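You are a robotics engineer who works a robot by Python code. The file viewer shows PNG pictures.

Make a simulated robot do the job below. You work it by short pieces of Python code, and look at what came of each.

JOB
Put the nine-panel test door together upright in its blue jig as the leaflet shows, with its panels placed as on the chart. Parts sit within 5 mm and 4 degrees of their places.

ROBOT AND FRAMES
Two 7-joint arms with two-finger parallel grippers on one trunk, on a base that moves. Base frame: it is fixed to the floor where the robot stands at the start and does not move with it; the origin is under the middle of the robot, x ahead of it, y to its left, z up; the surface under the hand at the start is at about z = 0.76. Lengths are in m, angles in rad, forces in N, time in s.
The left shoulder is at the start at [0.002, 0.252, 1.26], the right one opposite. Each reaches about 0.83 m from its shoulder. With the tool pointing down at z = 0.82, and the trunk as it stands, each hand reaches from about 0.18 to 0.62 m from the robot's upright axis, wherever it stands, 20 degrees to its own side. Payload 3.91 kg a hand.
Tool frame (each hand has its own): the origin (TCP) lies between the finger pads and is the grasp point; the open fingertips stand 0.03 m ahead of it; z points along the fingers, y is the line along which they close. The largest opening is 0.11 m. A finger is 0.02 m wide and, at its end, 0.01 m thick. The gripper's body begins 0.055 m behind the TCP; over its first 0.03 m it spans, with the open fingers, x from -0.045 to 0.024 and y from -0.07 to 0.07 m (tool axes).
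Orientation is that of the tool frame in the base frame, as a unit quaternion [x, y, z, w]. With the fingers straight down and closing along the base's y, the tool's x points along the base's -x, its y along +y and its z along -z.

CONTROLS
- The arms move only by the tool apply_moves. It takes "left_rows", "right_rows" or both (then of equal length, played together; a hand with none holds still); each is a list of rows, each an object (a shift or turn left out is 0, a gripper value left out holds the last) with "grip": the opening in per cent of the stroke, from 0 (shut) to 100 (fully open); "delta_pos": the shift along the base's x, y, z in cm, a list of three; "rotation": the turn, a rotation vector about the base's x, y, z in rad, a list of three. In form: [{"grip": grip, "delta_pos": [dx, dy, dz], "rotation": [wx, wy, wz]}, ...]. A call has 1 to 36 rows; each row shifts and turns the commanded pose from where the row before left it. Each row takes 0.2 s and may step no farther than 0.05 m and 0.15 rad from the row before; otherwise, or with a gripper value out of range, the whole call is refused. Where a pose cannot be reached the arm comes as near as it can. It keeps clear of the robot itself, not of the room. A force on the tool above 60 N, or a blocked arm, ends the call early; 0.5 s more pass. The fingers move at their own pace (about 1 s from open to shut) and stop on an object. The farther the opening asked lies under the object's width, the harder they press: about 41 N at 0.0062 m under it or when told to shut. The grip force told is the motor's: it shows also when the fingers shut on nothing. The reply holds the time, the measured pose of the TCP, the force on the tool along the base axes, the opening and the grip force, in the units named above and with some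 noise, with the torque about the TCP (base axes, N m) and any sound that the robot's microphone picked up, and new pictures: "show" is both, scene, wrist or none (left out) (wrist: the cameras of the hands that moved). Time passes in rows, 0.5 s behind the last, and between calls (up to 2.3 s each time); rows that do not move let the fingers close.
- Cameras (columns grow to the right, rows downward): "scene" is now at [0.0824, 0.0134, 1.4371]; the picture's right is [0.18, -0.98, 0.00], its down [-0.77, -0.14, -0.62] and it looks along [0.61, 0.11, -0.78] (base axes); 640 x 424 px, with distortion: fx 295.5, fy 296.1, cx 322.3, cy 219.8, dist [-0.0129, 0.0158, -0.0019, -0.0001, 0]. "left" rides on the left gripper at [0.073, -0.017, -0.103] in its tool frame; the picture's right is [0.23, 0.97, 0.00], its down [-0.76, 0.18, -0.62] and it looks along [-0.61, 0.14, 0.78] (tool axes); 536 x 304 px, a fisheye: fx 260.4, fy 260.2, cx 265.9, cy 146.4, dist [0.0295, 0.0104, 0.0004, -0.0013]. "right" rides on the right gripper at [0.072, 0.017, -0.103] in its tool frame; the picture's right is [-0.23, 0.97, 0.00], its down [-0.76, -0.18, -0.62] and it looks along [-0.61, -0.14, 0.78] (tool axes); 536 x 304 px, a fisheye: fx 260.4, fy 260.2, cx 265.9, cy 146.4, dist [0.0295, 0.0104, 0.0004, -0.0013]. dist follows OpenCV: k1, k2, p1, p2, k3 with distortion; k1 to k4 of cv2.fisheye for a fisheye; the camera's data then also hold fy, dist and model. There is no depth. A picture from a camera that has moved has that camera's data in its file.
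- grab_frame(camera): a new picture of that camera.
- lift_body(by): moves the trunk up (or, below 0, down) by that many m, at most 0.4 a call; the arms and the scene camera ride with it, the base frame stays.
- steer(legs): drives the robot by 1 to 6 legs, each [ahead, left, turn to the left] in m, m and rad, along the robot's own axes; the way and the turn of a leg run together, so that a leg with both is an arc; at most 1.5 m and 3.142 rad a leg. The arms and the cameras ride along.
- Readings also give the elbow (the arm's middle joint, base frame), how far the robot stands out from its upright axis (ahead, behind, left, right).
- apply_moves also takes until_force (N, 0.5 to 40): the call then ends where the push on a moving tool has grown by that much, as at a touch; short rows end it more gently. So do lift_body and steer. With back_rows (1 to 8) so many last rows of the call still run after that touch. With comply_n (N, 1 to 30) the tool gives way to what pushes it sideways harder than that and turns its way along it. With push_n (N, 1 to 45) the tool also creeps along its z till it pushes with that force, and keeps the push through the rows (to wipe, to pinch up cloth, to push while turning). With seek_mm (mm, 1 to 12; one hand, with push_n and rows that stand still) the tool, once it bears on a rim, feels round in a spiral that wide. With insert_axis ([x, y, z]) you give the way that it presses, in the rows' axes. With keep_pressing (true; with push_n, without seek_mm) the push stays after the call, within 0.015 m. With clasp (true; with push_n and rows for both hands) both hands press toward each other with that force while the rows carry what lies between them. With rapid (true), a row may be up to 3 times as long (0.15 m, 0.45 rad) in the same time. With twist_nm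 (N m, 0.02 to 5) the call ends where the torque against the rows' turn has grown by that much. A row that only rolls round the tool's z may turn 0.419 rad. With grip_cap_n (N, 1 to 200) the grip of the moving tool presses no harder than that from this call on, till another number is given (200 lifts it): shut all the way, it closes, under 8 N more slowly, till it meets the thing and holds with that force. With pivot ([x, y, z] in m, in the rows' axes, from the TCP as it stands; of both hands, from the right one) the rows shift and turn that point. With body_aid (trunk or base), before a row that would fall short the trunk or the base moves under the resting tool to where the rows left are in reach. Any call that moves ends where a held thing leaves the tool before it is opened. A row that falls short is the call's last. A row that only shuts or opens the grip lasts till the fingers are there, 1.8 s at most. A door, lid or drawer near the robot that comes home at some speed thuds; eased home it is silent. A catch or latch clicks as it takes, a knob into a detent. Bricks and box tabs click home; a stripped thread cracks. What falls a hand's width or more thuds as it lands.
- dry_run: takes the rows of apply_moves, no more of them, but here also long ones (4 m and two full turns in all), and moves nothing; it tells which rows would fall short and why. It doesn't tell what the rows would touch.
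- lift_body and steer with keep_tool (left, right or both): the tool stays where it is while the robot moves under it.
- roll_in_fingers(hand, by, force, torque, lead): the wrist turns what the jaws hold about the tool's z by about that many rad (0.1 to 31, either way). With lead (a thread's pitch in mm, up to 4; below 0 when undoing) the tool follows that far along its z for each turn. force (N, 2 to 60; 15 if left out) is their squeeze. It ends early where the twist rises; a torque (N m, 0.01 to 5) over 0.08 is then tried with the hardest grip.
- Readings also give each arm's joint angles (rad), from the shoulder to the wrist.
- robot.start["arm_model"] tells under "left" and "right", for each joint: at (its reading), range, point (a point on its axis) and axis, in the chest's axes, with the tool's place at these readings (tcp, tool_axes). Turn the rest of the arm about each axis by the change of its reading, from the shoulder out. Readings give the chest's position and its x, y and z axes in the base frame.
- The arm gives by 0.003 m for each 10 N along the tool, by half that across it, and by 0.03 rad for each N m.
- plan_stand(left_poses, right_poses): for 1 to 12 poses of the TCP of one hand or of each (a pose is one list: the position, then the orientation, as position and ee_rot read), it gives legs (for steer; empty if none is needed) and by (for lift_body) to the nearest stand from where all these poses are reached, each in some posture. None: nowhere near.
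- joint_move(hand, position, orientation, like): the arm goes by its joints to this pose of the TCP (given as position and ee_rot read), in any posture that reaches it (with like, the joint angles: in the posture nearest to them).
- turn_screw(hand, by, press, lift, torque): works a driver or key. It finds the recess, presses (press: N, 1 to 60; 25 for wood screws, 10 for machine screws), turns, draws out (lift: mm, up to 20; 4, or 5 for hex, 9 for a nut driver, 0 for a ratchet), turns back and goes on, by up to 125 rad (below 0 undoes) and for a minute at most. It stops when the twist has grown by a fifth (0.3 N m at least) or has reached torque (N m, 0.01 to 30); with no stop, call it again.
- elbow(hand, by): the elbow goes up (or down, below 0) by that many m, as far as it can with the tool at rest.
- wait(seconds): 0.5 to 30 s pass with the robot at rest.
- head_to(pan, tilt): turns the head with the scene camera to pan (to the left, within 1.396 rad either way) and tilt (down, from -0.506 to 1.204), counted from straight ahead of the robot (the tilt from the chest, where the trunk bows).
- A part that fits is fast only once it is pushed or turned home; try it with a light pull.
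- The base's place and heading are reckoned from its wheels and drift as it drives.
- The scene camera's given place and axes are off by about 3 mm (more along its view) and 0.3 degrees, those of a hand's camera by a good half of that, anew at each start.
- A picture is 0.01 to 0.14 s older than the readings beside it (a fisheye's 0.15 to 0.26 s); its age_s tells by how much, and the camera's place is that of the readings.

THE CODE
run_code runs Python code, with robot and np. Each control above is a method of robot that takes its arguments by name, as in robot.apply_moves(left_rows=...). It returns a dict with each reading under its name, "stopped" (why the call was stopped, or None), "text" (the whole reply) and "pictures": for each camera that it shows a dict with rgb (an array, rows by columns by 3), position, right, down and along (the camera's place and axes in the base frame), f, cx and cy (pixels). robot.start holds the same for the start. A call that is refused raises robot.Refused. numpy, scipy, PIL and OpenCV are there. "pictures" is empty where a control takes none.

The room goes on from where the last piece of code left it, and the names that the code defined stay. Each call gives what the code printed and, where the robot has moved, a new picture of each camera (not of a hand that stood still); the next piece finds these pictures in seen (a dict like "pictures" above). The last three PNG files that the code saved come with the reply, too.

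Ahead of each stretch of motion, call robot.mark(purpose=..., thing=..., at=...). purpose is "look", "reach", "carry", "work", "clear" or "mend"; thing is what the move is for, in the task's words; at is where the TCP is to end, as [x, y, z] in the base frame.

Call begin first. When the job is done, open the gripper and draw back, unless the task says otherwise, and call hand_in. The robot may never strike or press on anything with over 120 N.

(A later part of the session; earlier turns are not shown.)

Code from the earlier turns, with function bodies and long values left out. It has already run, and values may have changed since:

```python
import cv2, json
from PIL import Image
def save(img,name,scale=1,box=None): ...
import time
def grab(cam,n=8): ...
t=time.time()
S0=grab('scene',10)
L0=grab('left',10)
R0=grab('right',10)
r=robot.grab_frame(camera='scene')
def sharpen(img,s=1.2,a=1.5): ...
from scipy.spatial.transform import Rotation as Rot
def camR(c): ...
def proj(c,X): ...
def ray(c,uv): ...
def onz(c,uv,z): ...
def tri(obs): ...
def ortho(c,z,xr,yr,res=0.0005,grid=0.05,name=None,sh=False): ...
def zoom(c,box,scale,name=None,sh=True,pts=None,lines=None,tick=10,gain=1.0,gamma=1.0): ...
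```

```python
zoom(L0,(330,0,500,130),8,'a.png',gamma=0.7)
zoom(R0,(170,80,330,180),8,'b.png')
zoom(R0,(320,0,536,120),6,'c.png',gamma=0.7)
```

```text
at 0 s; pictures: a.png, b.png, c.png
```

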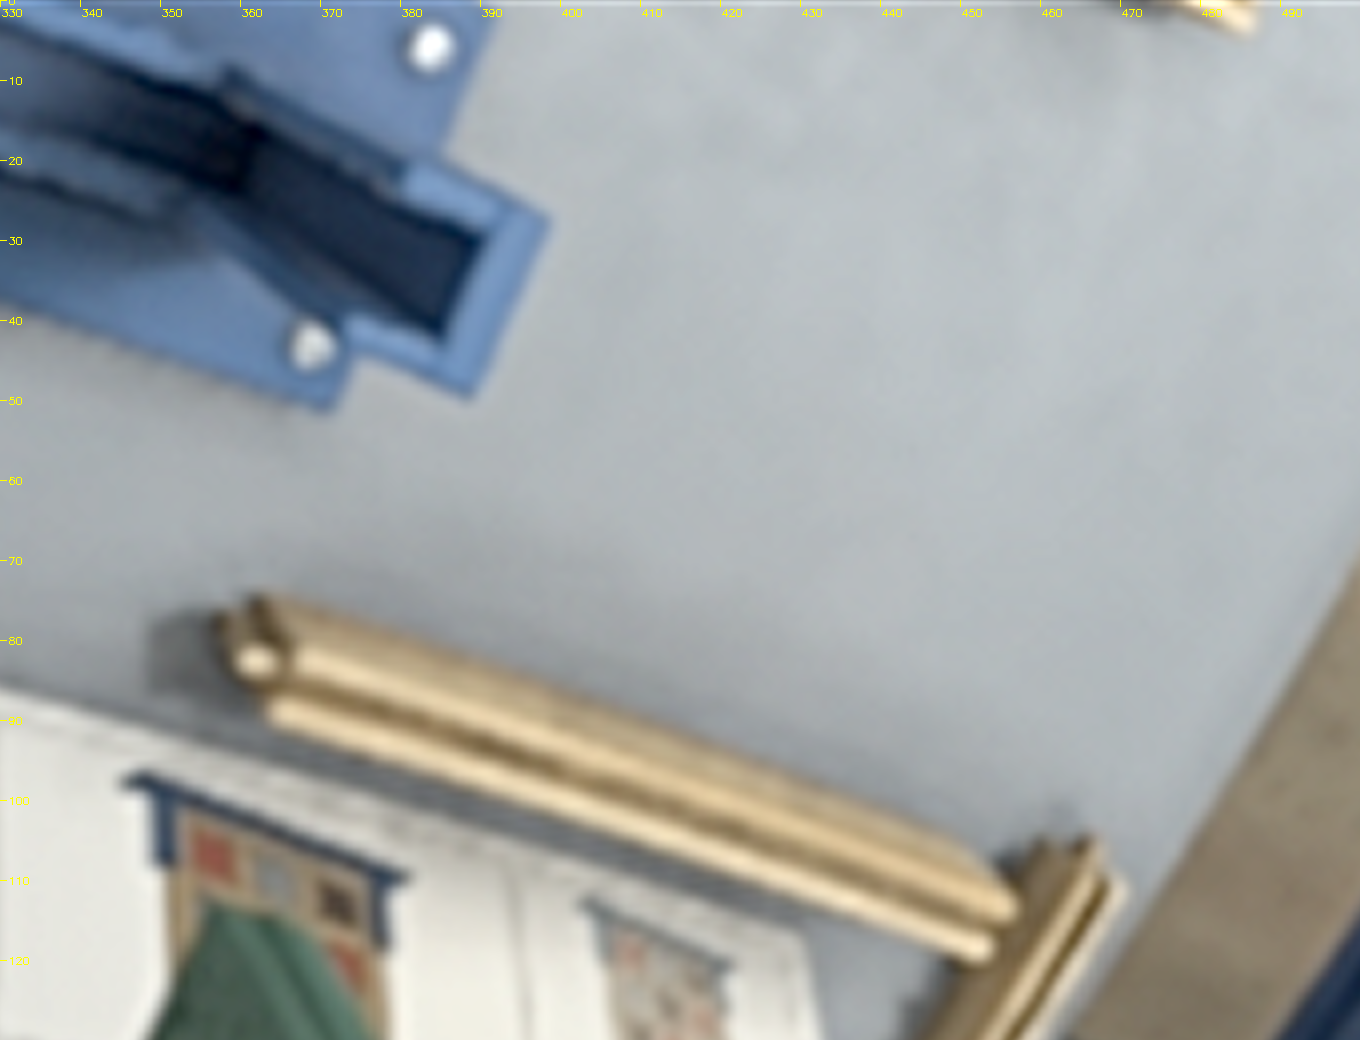

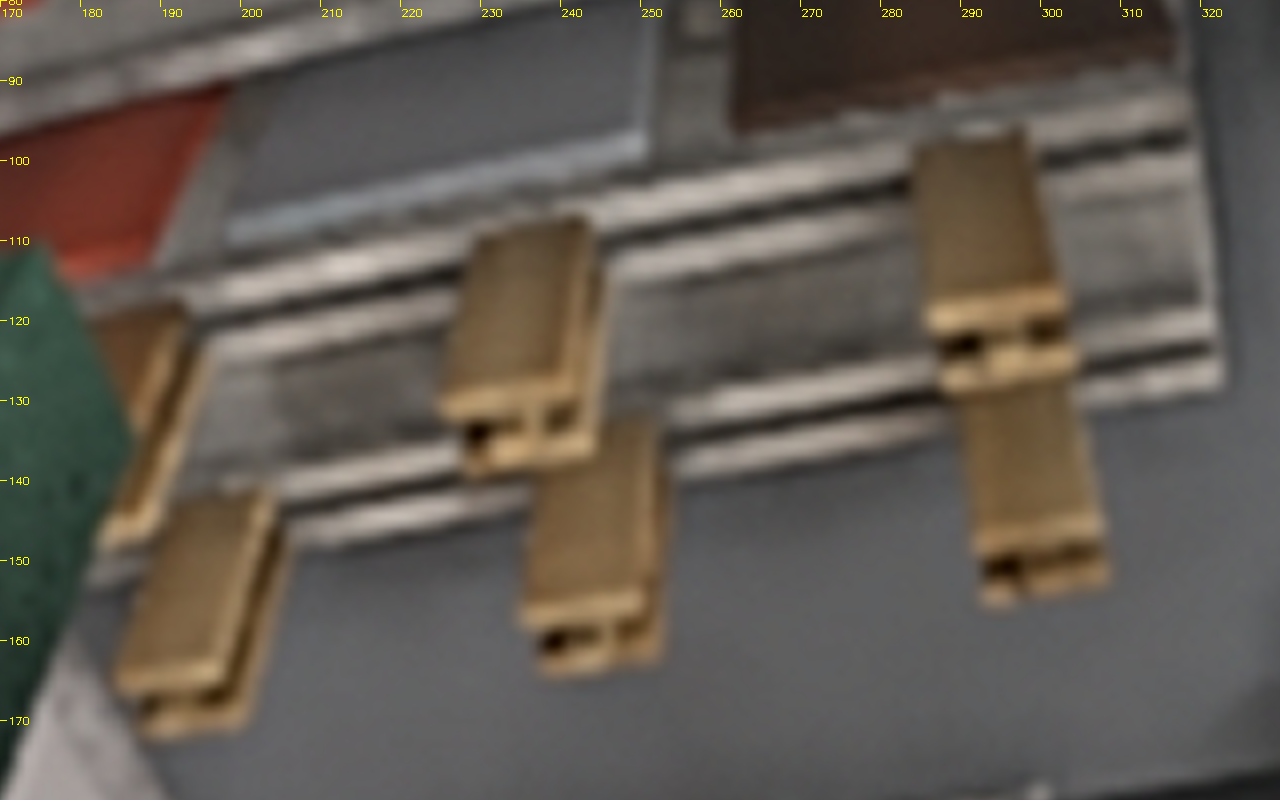

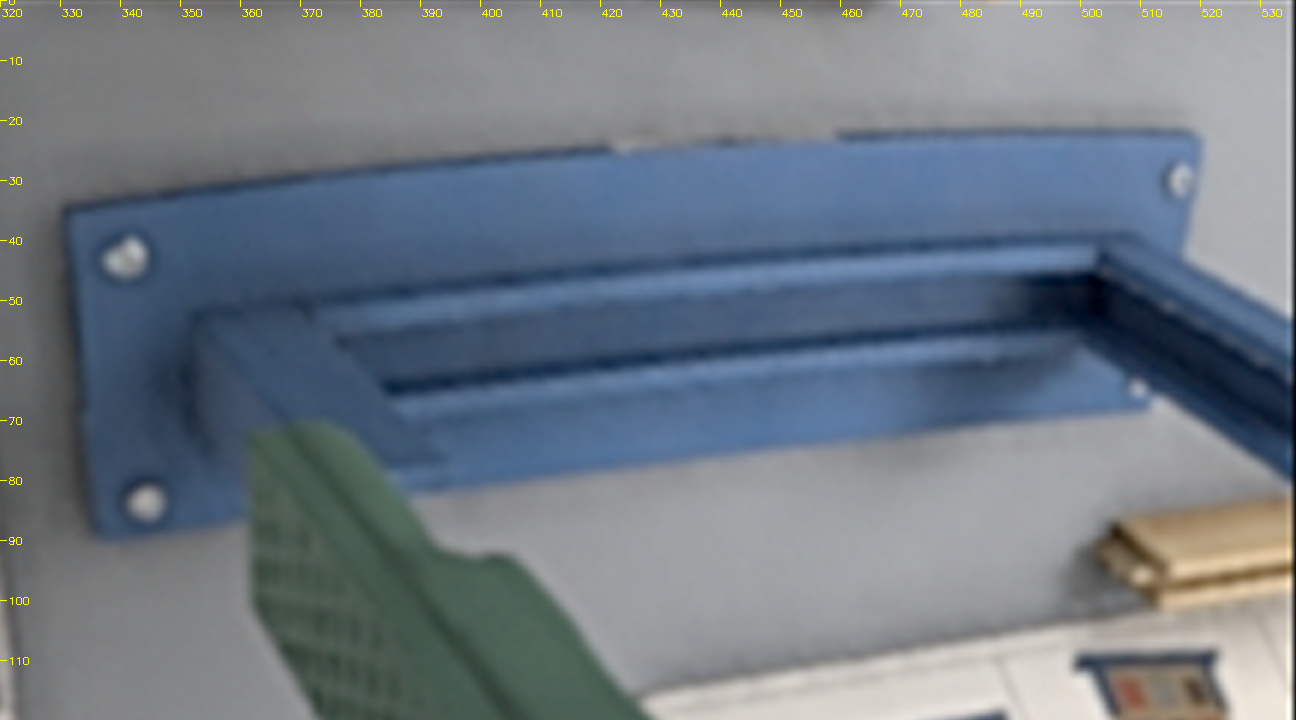

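```python
np.set_printoptions(precision=4,suppress=True,linewidth=160)
for n,o in [('screw NL',[(S0,(212.75,264.2)),(L0,(383.9,5.75)),(R0,(516.7,29.8))]),
 ('screw FL',[(L0,(369,43.1)),(R0,(509.5,64.7))]),
 ('screw NR',[(S0,(357.2,288.9)),(R0,(341,42.8))]),
 ('screw FR',[(S0,(360.2,263.5)),(R0,(344.3,83.7))]),
 ('post outer near',[(S0,(210.8,235)),(L0,(399.1,27.3))]),
 ('post outer far',[(S0,(216.3,223.7)),(L0,(389,50.3))]),
 ('post in near',[(S0,(222.6,236.5)),(L0,(381.5,19.4))]),
 ('post in far',[(S0,(227.9,225.2)),(L0,(371.9,43))]),
 ('plate NR',[(S0,(361.8,295)),(R0,(330.5,35))]),
 ('plate NL',[(S0,(207,268.5)),(R0,(520,22))]),
 ]:
    print(n,*tri(o))
zoom(L0,(0,0,150,60),8,'a.png')
zoom(S0,(125,155,240,230),10,'b.png')
zoom(L0,(0,70,240,200),5.5,'c.png')
```

```text
screw NL [0.4104 0.3563 0.7722] [array([ 1. , -0.5]), array([1.8, 0.1]), array([-0.6, -0.5])]
screw FL [0.4828 0.3491 0.7786] [array([-0.3,  0.3]), array([ 0.2, -0.3])]
screw NR [ 0.4089 -0.0149  0.7663] [array([0.1, 0.2]), array([0.2, 0.2])]
screw FR [ 0.4854 -0.015   0.7605] [array([-0. , -0.1]), array([-0.1, -0.1])]
post outer near [0.4307 0.3397 0.8745] [array([0.5, 0.2]), array([0.8, 0.3])]
post outer far [0.4671 0.342  0.8705] [array([0.7, 0.3]), array([1.1, 0.4])]
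post in near [0.4295 0.309  0.8781] [array([0.5, 0.2]), array([0.9, 0.3])]
post in far [0.4648 0.3103 0.8752] [array([0.6, 0.2]), array([1. , 0.3])]
plate NR [ 0.3958 -0.0286  0.7619] [array([0.3, 0.7]), array([0.8, 0.9])]
plate NL [0.3967 0.3703 0.7676] [array([-0. , -0.1]), array([-0.1, -0.1])]
at 0 s; pictures: a.png, b.png, c.png
```

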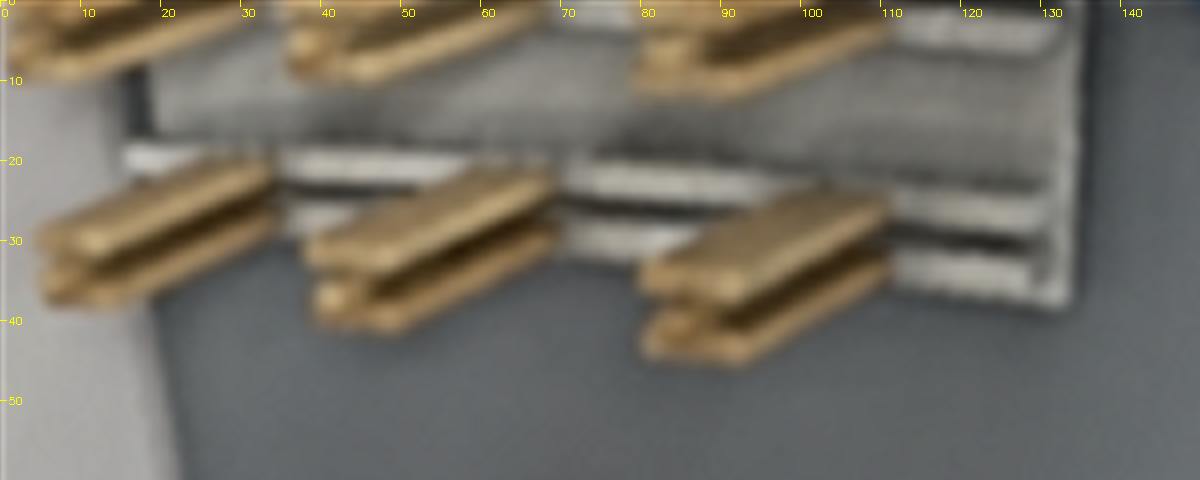

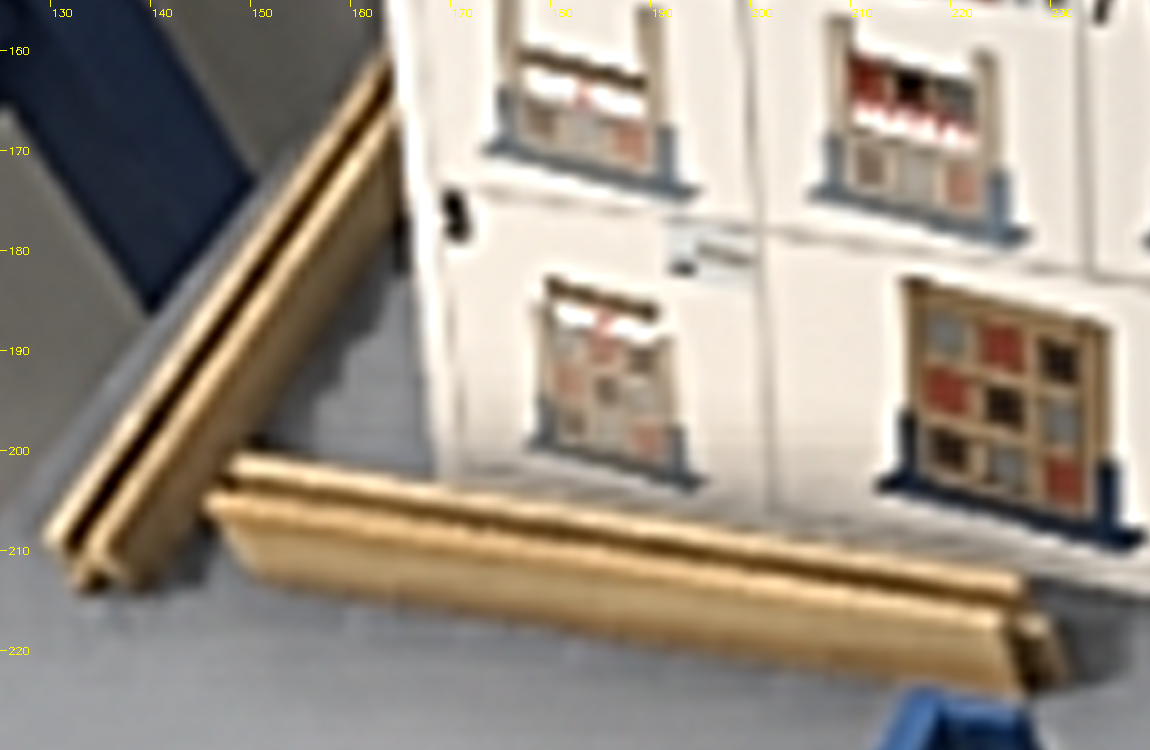

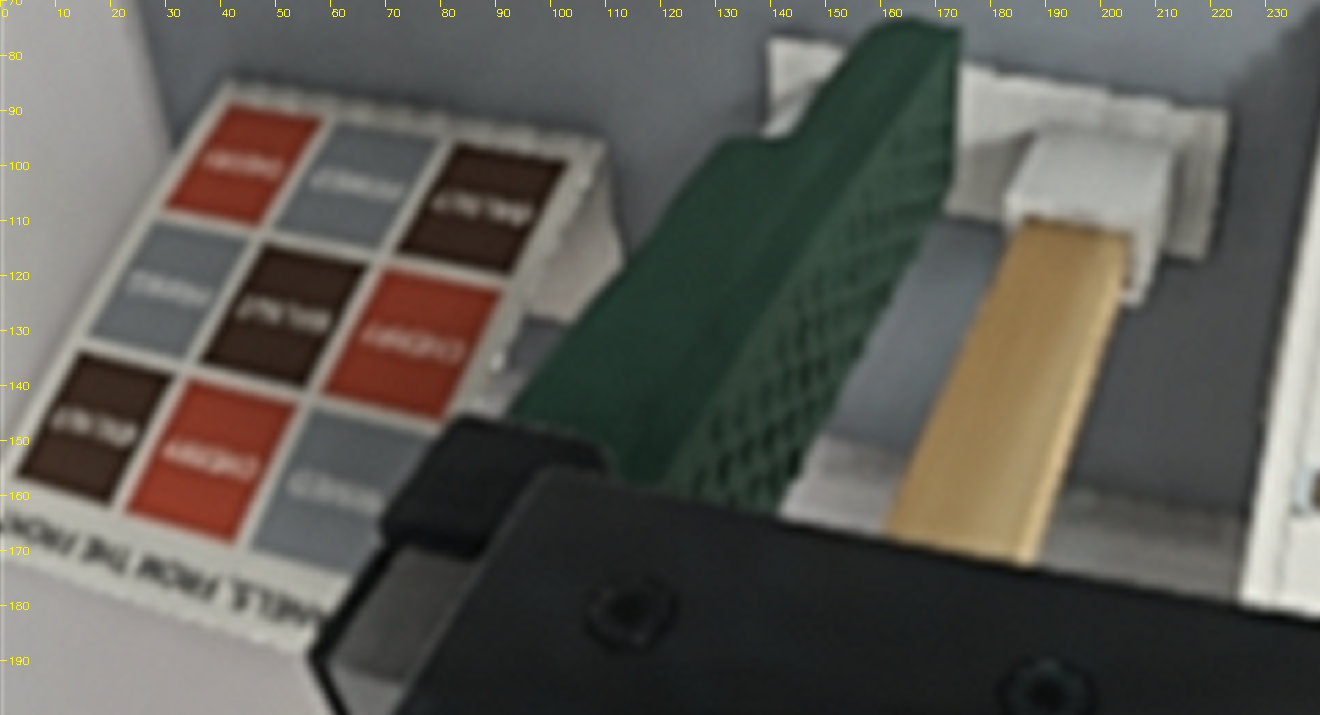

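```python
AM=robot.start['arm_model']
ST=dict(robot.start)
def chest(st=None):
    st=st or ST
    return np.array(st['chest position']),np.array(st['chest axes']).T
def fk(hand,q,st=None,pts=False):
    m=AM[hand]; Rm=np.eye(3); t=np.zeros(3); P=[];Ax=[]
    for i in range(7):
        p=np.array(m['point'][i]);a=np.array(m['axis'][i]);a=a/np.linalg.norm(a)
        P.append(Rm@p+t);Ax.append(Rm@a)
        Ri=Rot.from_rotvec(a*(q[i]-m['at'][i])).as_matrix()
        t=t+Rm@(p-Ri@p); Rm=Rm@Ri
    cp,cR=chest(st)
    tcp=cp+cR@(Rm@np.array(m['tcp'])+t); Rt=cR@Rm@np.array(m['tool_axes']).T
    if pts: return tcp,Rt,np.array([cp+cR@p for p in P]),np.array([cR@a for a in Ax])
    return tcp,Rt
for h in ['left','right']:
    print(h,*fk(h,ST[h+'_joint angles'],pts=True),sep='\n')
R0d=Rot.from_quat([0,1,0,0])
def ori(yaw=0,lean=0):
    # yaw about base z (deg); lean about the tool's y (deg)
    return Rot.from_euler('z',yaw,degrees=True)*R0d*Rot.from_euler('y',lean,degrees=True)
def pose(p,R): return list(map(float,p))+list(map(float,R.as_quat()))
for nm,hand,ps in [('R rack+door','right',[pose([0.555,-0.31,0.86],ori(90)),pose([0.32,-0.11,0.86],ori(90)),pose([0.446,0.24,0.88],ori(90)),pose([0.446,0.24,1.15],ori(90))]),
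   ('L railB','left',[pose([0.66,0.66,0.81],ori(0))]),('L railA','left',[pose([0.555,0.5,0.81],ori(90))]),
   ('L stile top','left',[pose([0.675,0.08,1.07],ori(0))])]:
    r=robot.plan_stand(**{hand+'_poses':ps}); print(nm,r['text'])
```

```text
left
[0.4831 0.1682 1.105 ]
[[-1.0001  0.0001 -0.0002]
 [ 0.0001  1.      0.0006]
 [ 0.0002  0.0006 -1.0001]]
[[0.0026 0.183  1.2594]
 [0.0026 0.253  1.2594]
 [0.0855 0.3084 1.2649]
 [0.2955 0.4126 1.279 ]
 [0.3728 0.3452 1.2852]
 [0.4831 0.1681 1.295 ]
 [0.4831 0.1681 1.24  ]]
[[ 0.     -1.      0.    ]
 [-0.0655  0.      0.9979]
 [-0.8304 -0.5546 -0.0545]
 [ 0.072  -0.0099 -0.9974]
 [-0.5282  0.8479 -0.0465]
 [ 0.8488  0.5287  0.0002]
 [ 0.0002 -0.0006  1.    ]]
right
[ 0.3451 -0.1211  1.0638]
[[-1.0001  0.      0.0009]
 [ 0.      1.      0.0007]
 [-0.0009  0.0008 -1.0001]]
[[ 0.0026 -0.181   1.2594]
 [ 0.0026 -0.251   1.2594]
 [ 0.0685 -0.2694  1.3321]
 [ 0.2431 -0.2961  1.487 ]
 [ 0.2945 -0.2376  1.4199]
 [ 0.3449 -0.1213  1.2539]
 [ 0.345  -0.1213  1.1989]]
[[ 0.     -1.      0.    ]
 [ 0.7404  0.     -0.6723]
 [ 0.6607 -0.184   0.7278]
 [-0.3034  0.8213  0.4831]
 [ 0.2415  0.5567 -0.7948]
 [ 0.9176 -0.3975  0.0005]
 [ 0.0009  0.0007 -1.    ]]
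R rack+door legs: [[0.15, 0.15, 0.0]]
by: 0.0
L railB legs: [[0.15, 0.15, 0.0]]
by: -0.2
L railA legs: [[0.075, 0.0, 0.0]]
by: -0.1
L stile top legs: [[0.15, 0.0, 0.0]]
by: -0.1
at 0 s; pictures: scene
```

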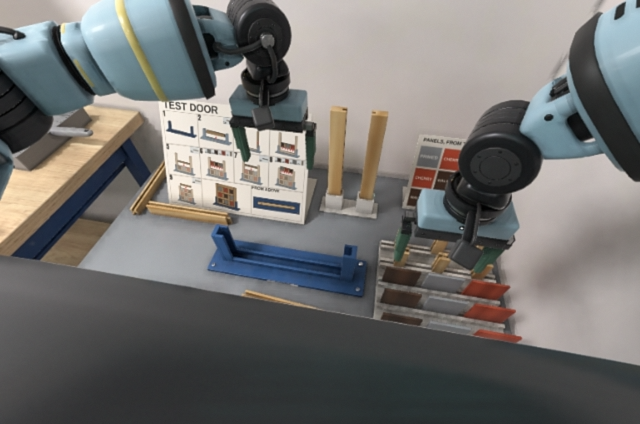

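```python
def onx(c,uv,x):
    v=ray(c,uv); p=np.asarray(c['position']); return p+v*((x-p[0])/v[:,0])[:,None]
def ony(c,uv,y):
    v=ray(c,uv); p=np.asarray(c['position']); return p+v*((y-p[1])/v[:,1])[:,None]
print('holder plate',onz(S0,[(319,209.5),(376.5,217.5),(377.5,203),(322.5,195.5)],0.765))
print('socket bottom front',onz(S0,[(325,208),(341,209.7),(355.5,211),(372,213)],0.766))
print('socket top front',tri([(S0,(325.3,195)),(L0,(213,108))]),tri([(S0,(341.8,197)),(L0,(183,105))]))
for x in (0.660,0.665,0.670):
    print('stile top front',x,onx(S0,[(329.6,110.6),(345.7,112),(370.8,114.7),(387.3,116.3)],x))
    print('  socket entry',onx(S0,[(327.5,193.2),(339.8,194.7),(359.7,197.3),(372,199)],x))
print('leaflet bottom',onz(S0,[(168,205),(304,224)],0.76))
print('rail A', onz(S0,[(150.5,212.7),(227,224.3)],0.76), onz(S0,[(145.5,206.3),(224.7,217.3),(148.5,200.3),(227.2,212.2)],0.795))
print('rail B', onz(S0,[(129.5,208.5),(135,210.5),(163,160),(163.5,168)],0.795),onz(S0,[(138,213.7),(163,178)],0.76))
print('rail A tri',tri([(S0,(145.5,206.3)),(L0,(457.5,112.5))]),tri([(S0,(224.7,217.3)),(L0,(366.5,80.5))]),tri([(S0,(227.2,212.2)),(L0,(363,90))]))
print('rail C',onz(S0,[(245.5,290.3),(318,307)],0.795))
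print('rail D',onz(L0,[(487,3.5),(476,0)],0.795))
print('table left edge',onz(S0,[(80,263),(125,206),(150,173)],0.76))
print('table back',onz(S0,[(313,168),(399,178)],0.76))
print('table right', onz(R0,[(114,20),(195,190)],0.76))
zoom(S0,(0,60,340,290),3.5,'a.png',tick=20)
zoom(S0,(360,180,640,360),4.5,'b.png',tick=20)
zoom(R0,(60,0,330,200),4.5,'c.png',tick=20,gamma=0.8)
```

```text
holder plate [[ 0.6444  0.1244  0.765 ]
 [ 0.644  -0.0466  0.765 ]
 [ 0.7013 -0.046   0.765 ]
 [ 0.7023  0.1242  0.765 ]]
socket bottom front [[ 0.6526  0.1077  0.766 ]
 [ 0.6544  0.0596  0.766 ]
 [ 0.657   0.0165  0.766 ]
 [ 0.6579 -0.0323  0.766 ]]
socket top front (array([0.653 , 0.1089, 0.82  ]), [array([-0.6,  0.4]), array([-1. ,  0.7])]) (array([0.6507, 0.059 , 0.8267]), [array([ 0.3, -0.3]), array([ 0.5, -0.5])])
stile top front 0.66 [[ 0.66    0.1011  1.0817]
 [ 0.66    0.0659  1.0822]
 [ 0.66    0.0119  1.0818]
 [ 0.66   -0.0231  1.0819]]
  socket entry [[ 0.66    0.1021  0.8232]
 [ 0.66    0.0667  0.8236]
 [ 0.66    0.01    0.8236]
 [ 0.66   -0.0247  0.8233]]
stile top front 0.665 [[ 0.665   0.1019  1.0787]
 [ 0.665   0.0664  1.0791]
 [ 0.665   0.0118  1.0787]
 [ 0.665  -0.0234  1.0788]]
  socket entry [[ 0.665   0.1029  0.8179]
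 [ 0.665   0.0672  0.8183]
 [ 0.665   0.01    0.8183]
 [ 0.665  -0.025   0.8179]]
stile top front 0.67 [[ 0.67    0.1026  1.0756]
 [ 0.67    0.0669  1.0761]
 [ 0.67    0.0118  1.0756]
 [ 0.67   -0.0238  1.0757]]
  socket entry [[ 0.67    0.1037  0.8126]
 [ 0.67    0.0676  0.813 ]
 [ 0.67    0.01    0.813 ]
 [ 0.67   -0.0253  0.8126]]
leaflet bottom [[0.5842 0.582  0.76  ]
 [0.5869 0.1579 0.76  ]]
rail A [[0.5466 0.6184 0.76  ]
 [0.5462 0.3769 0.76  ]] [[0.542  0.614  0.795 ]
 [0.5444 0.3737 0.795 ]
 [0.565  0.618  0.795 ]
 [0.5633 0.3737 0.795 ]]
rail B [[0.5261 0.6546 0.795 ]
 [0.5221 0.6349 0.795 ]
 [0.7383 0.6668 0.795 ]
 [0.7024 0.6454 0.795 ]] [[0.5363 0.6529 0.76  ]
 [0.6908 0.6569 0.76  ]]
rail A tri (array([0.5511, 0.6258, 0.7816]), [array([0.2, 0.2]), array([0.2, 0.2])]) (array([0.547 , 0.3721, 0.7902]), [array([1.3, 0.4]), array([1.9, 0.7])]) (array([0.5676, 0.374 , 0.7882]), [array([1.1, 0.4]), array([1.6, 0.6])])
rail C [[0.3455 0.2431 0.795 ]
 [0.336  0.0688 0.795 ]]
rail D [[0.3195 0.5399 0.795 ]
 [0.3262 0.5114 0.795 ]]
table left edge [[0.3556 0.7083 0.76  ]
 [0.557  0.7087 0.76  ]
 [0.7052 0.7119 0.76  ]]
table back [[ 0.8265  0.1792  0.76  ]
 [ 0.8289 -0.1093  0.76  ]]
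table right [[ 0.2728 -0.3648  0.76  ]
 [ 0.6837 -0.3774  0.76  ]]
at 0 s; pictures: a.png, b.png, c.png
```

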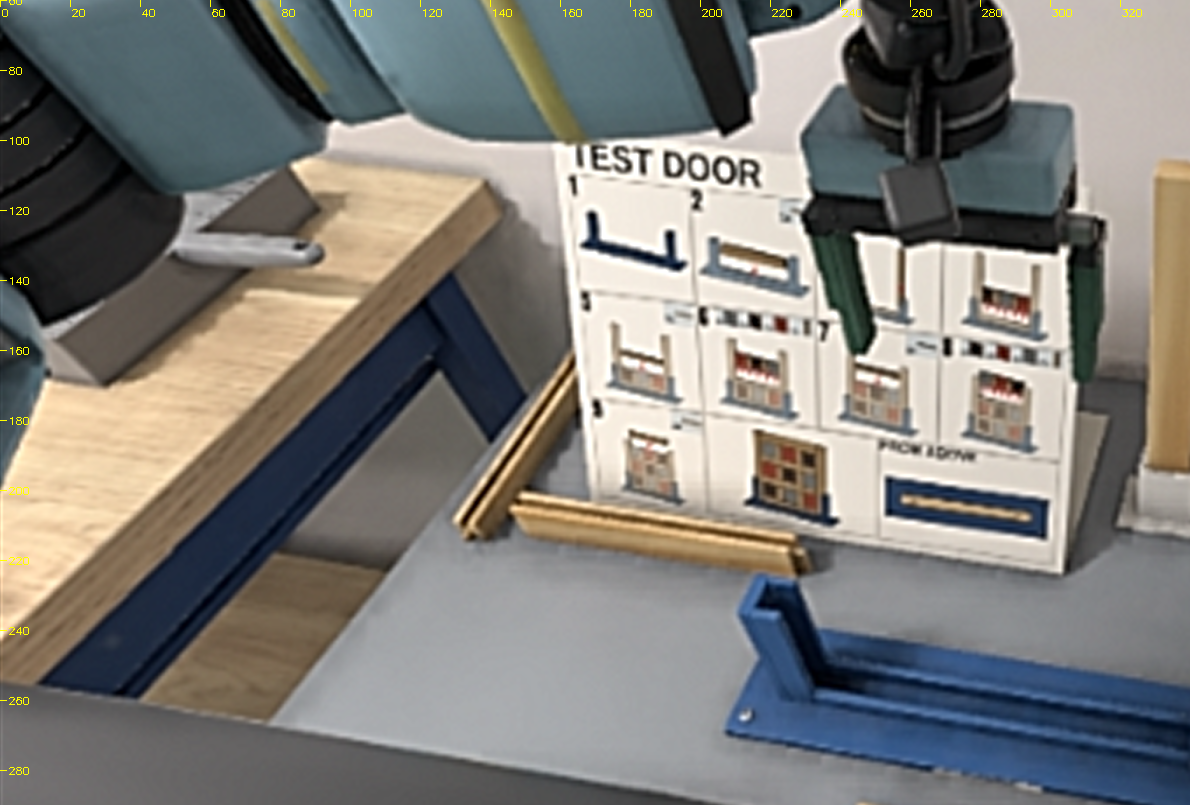

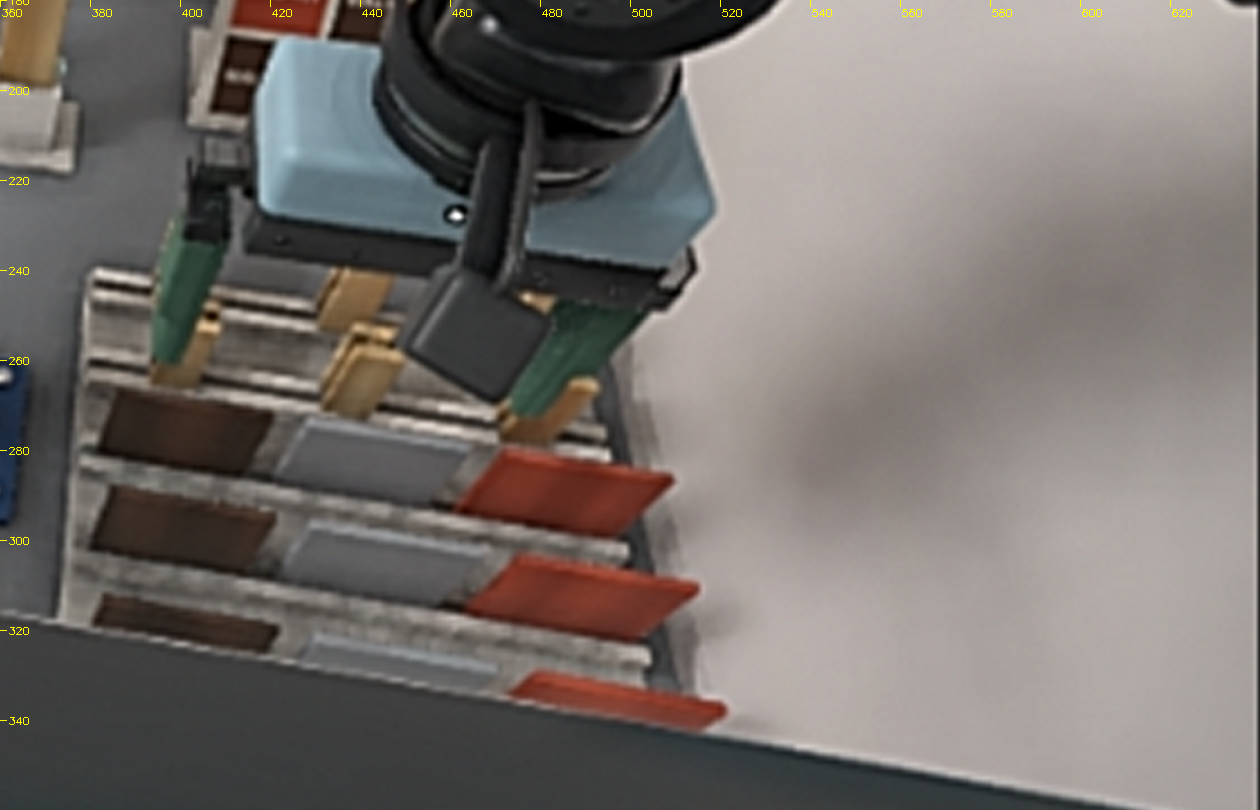

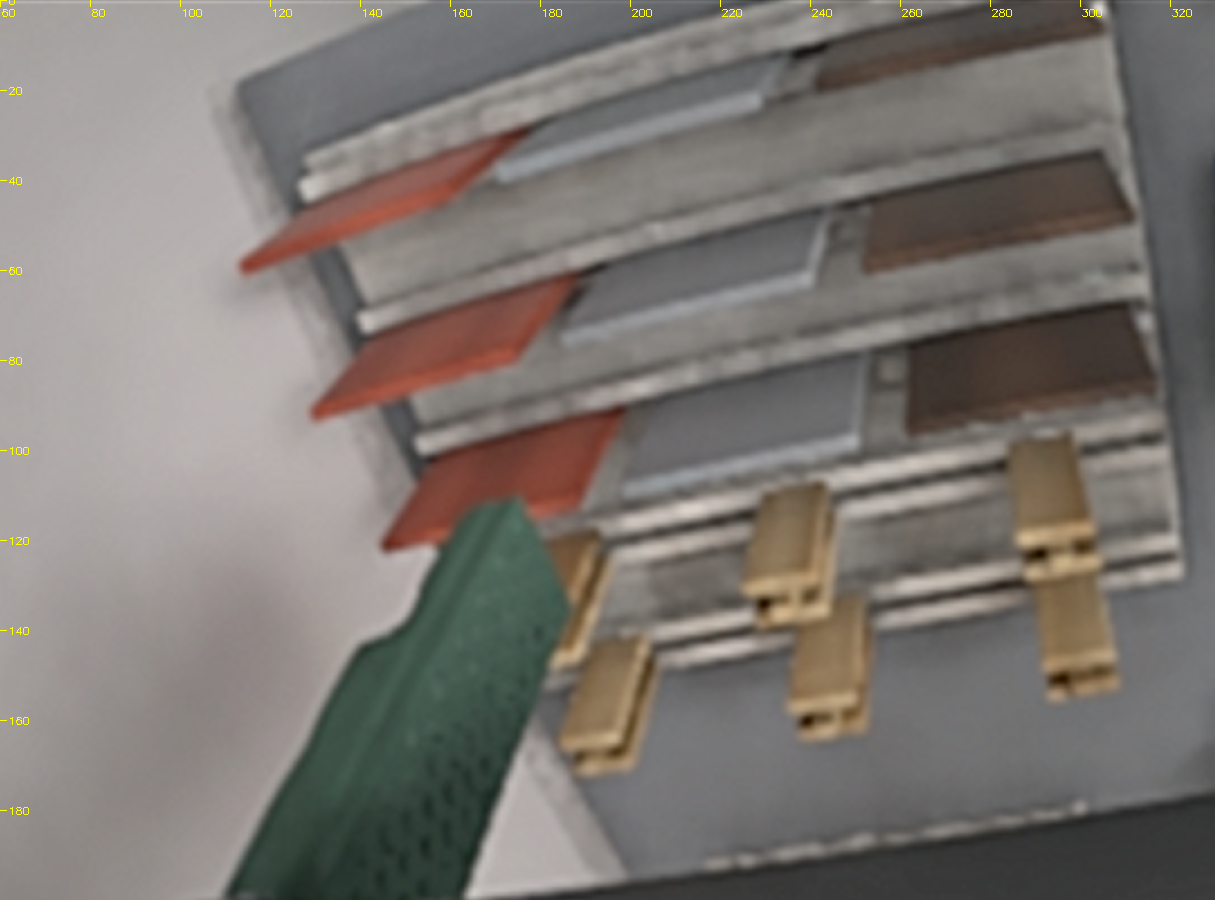

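```python
r=robot.grab_frame(camera='left'); print(r.keys()); print(r['pictures']['left']['position'])
r=robot.grab_frame(camera='left'); print(r['pictures']['left']['position'])
robot.mark(purpose='reach',thing='bottom rail of the door',at=[0.484,0.309,1.005])
r=robot.steer(legs=[[0,0.14,0]]); print(r['text']); ST=dict(r)
S1=grab('scene',4); L1=grab('left',6); R1=grab('right',6)
r=robot.lift_body(by=-0.1); print(r['text']); ST=dict(r)
```

```text
dict_keys(['stopped', 'text', 'taken', 'pictures'])
[0.4114 0.1496 1.2098]
[0.4114 0.1496 1.2098]
time_s: 2.3
left_position: [0.4822, 0.308, 1.1057]
left_ee_rot: [-0.003, 1.0, 0.001, 0.0]
left_wrist_force: [-0.7, 0.3, -0.1]
left_wrist_torque: [-0.05, 0.02, 0.0]
left_gripper_width: 0.1103
left_grip_force: 0.1
left_joint angles: [1.756, 0.588, -1.559, 1.6, -1.515, 1.618, -2.128]
left_elbow: [0.2955, 0.5506, 1.2815]
right_position: [0.3452, 0.0168, 1.0635]
right_ee_rot: [-0.002, 1.0, 0.0, -0.001]
right_wrist_force: [1.0, 0.1, 0.3]
right_wrist_torque: [-0.01, 0.01, -0.04]
right_gripper_width: 0.11
right_grip_force: 0.0
right_joint angles: [2.524, 0.185, -2.56, 2.119, 2.22, -0.651, 1.162]
right_elbow: [0.2423, -0.1595, 1.4889]
trunk travel left (down, up): [-0.514, 0.0]
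robot x, y, heading: [-0.0025, 0.1388, 0.005]
stands out: [0.534, 0.28, 0.479, 0.366]
chest position: [-0.0181, 0.1394, 1.2628]
chest axes: [[0.9928, 0.0029, -0.1194], [-0.003, 1.0, -0.0006], [0.1194, 0.001, 0.9929]]
head pan, tilt: [0.178, 0.901]
time_s: 4.0
left_position: [0.4825, 0.3077, 1.0068]
left_ee_rot: [-0.003, 1.0, 0.002, 0.0]
left_wrist_force: [0.1, -0.4, -0.4]
left_wrist_torque: [0.01, -0.02, 0.05]
left_gripper_width: 0.1103
left_grip_force: 0.0
left_joint angles: [1.838, 0.642, -1.216, 1.85, -1.639, 1.85, -1.965]
left_elbow: [0.3389, 0.5687, 1.114]
right_position: [0.3442, 0.0173, 0.9661]
right_ee_rot: [-0.002, 1.0, -0.001, 0.001]
right_wrist_force: [-0.4, 0.0, -0.3]
right_wrist_torque: [0.0, -0.03, 0.01]
right_gripper_width: 0.11
right_grip_force: 0.1
right_joint angles: [2.398, 0.592, -1.963, 2.314, 1.7, -1.237, 1.637]
right_elbow: [0.336, -0.2749, 1.2536]
trunk travel left (down, up): [-0.414, 0.1]
robot x, y, heading: [-0.0025, 0.1388, 0.005]
stands out: [0.531, 0.285, 0.501, 0.487]
chest position: [0.04, 0.1378, 1.1617]
chest axes: [[0.9051, 0.0026, -0.4252], [-0.0029, 1.0, 0.0], [0.4252, 0.0012, 0.9051]]
head pan, tilt: [0.178, 0.899]
at 4 s; pictures: scene, right, left
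```

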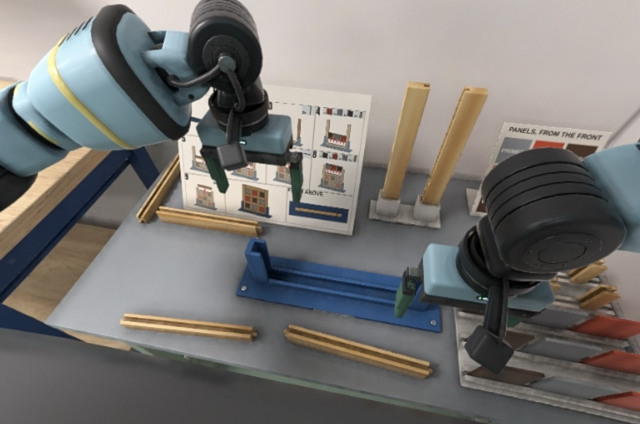

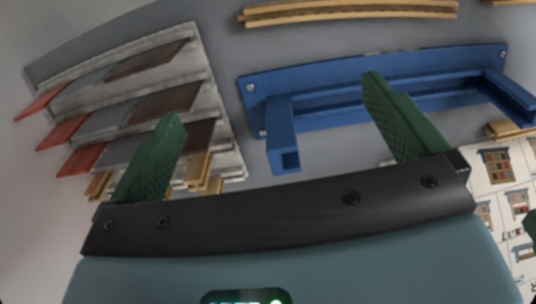

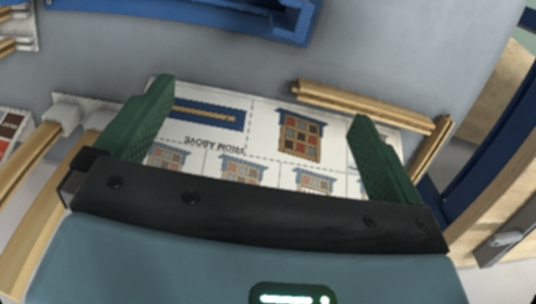

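```python
S2=grab('scene',6); L2=grab('left',10); R2=grab('right',10)
for c in (S2,L2,R2): print(c['position'],c['along'],c['right'])
zoom(S2,(110,215,460,400),4,'a.png',tick=20)
zoom(S2,(270,75,500,250),6,'b.png',tick=20)
zoom(R2,(220,0,536,190),4.5,'c.png',tick=20,gamma=0.8)
```

```text
[0.1802 0.1518 1.3219] [ 0.612   0.1118 -0.7829] [ 0.1797 -0.9837  0.    ]
[0.4096 0.2883 1.1111] [ 0.6069  0.1479 -0.7809] [-0.2329  0.9725  0.0033]
[0.273  0.0325 1.0692] [ 0.6109 -0.1413 -0.779 ] [ 0.2237  0.9746 -0.0015]
at 4 s; pictures: a.png, b.png, c.png
```

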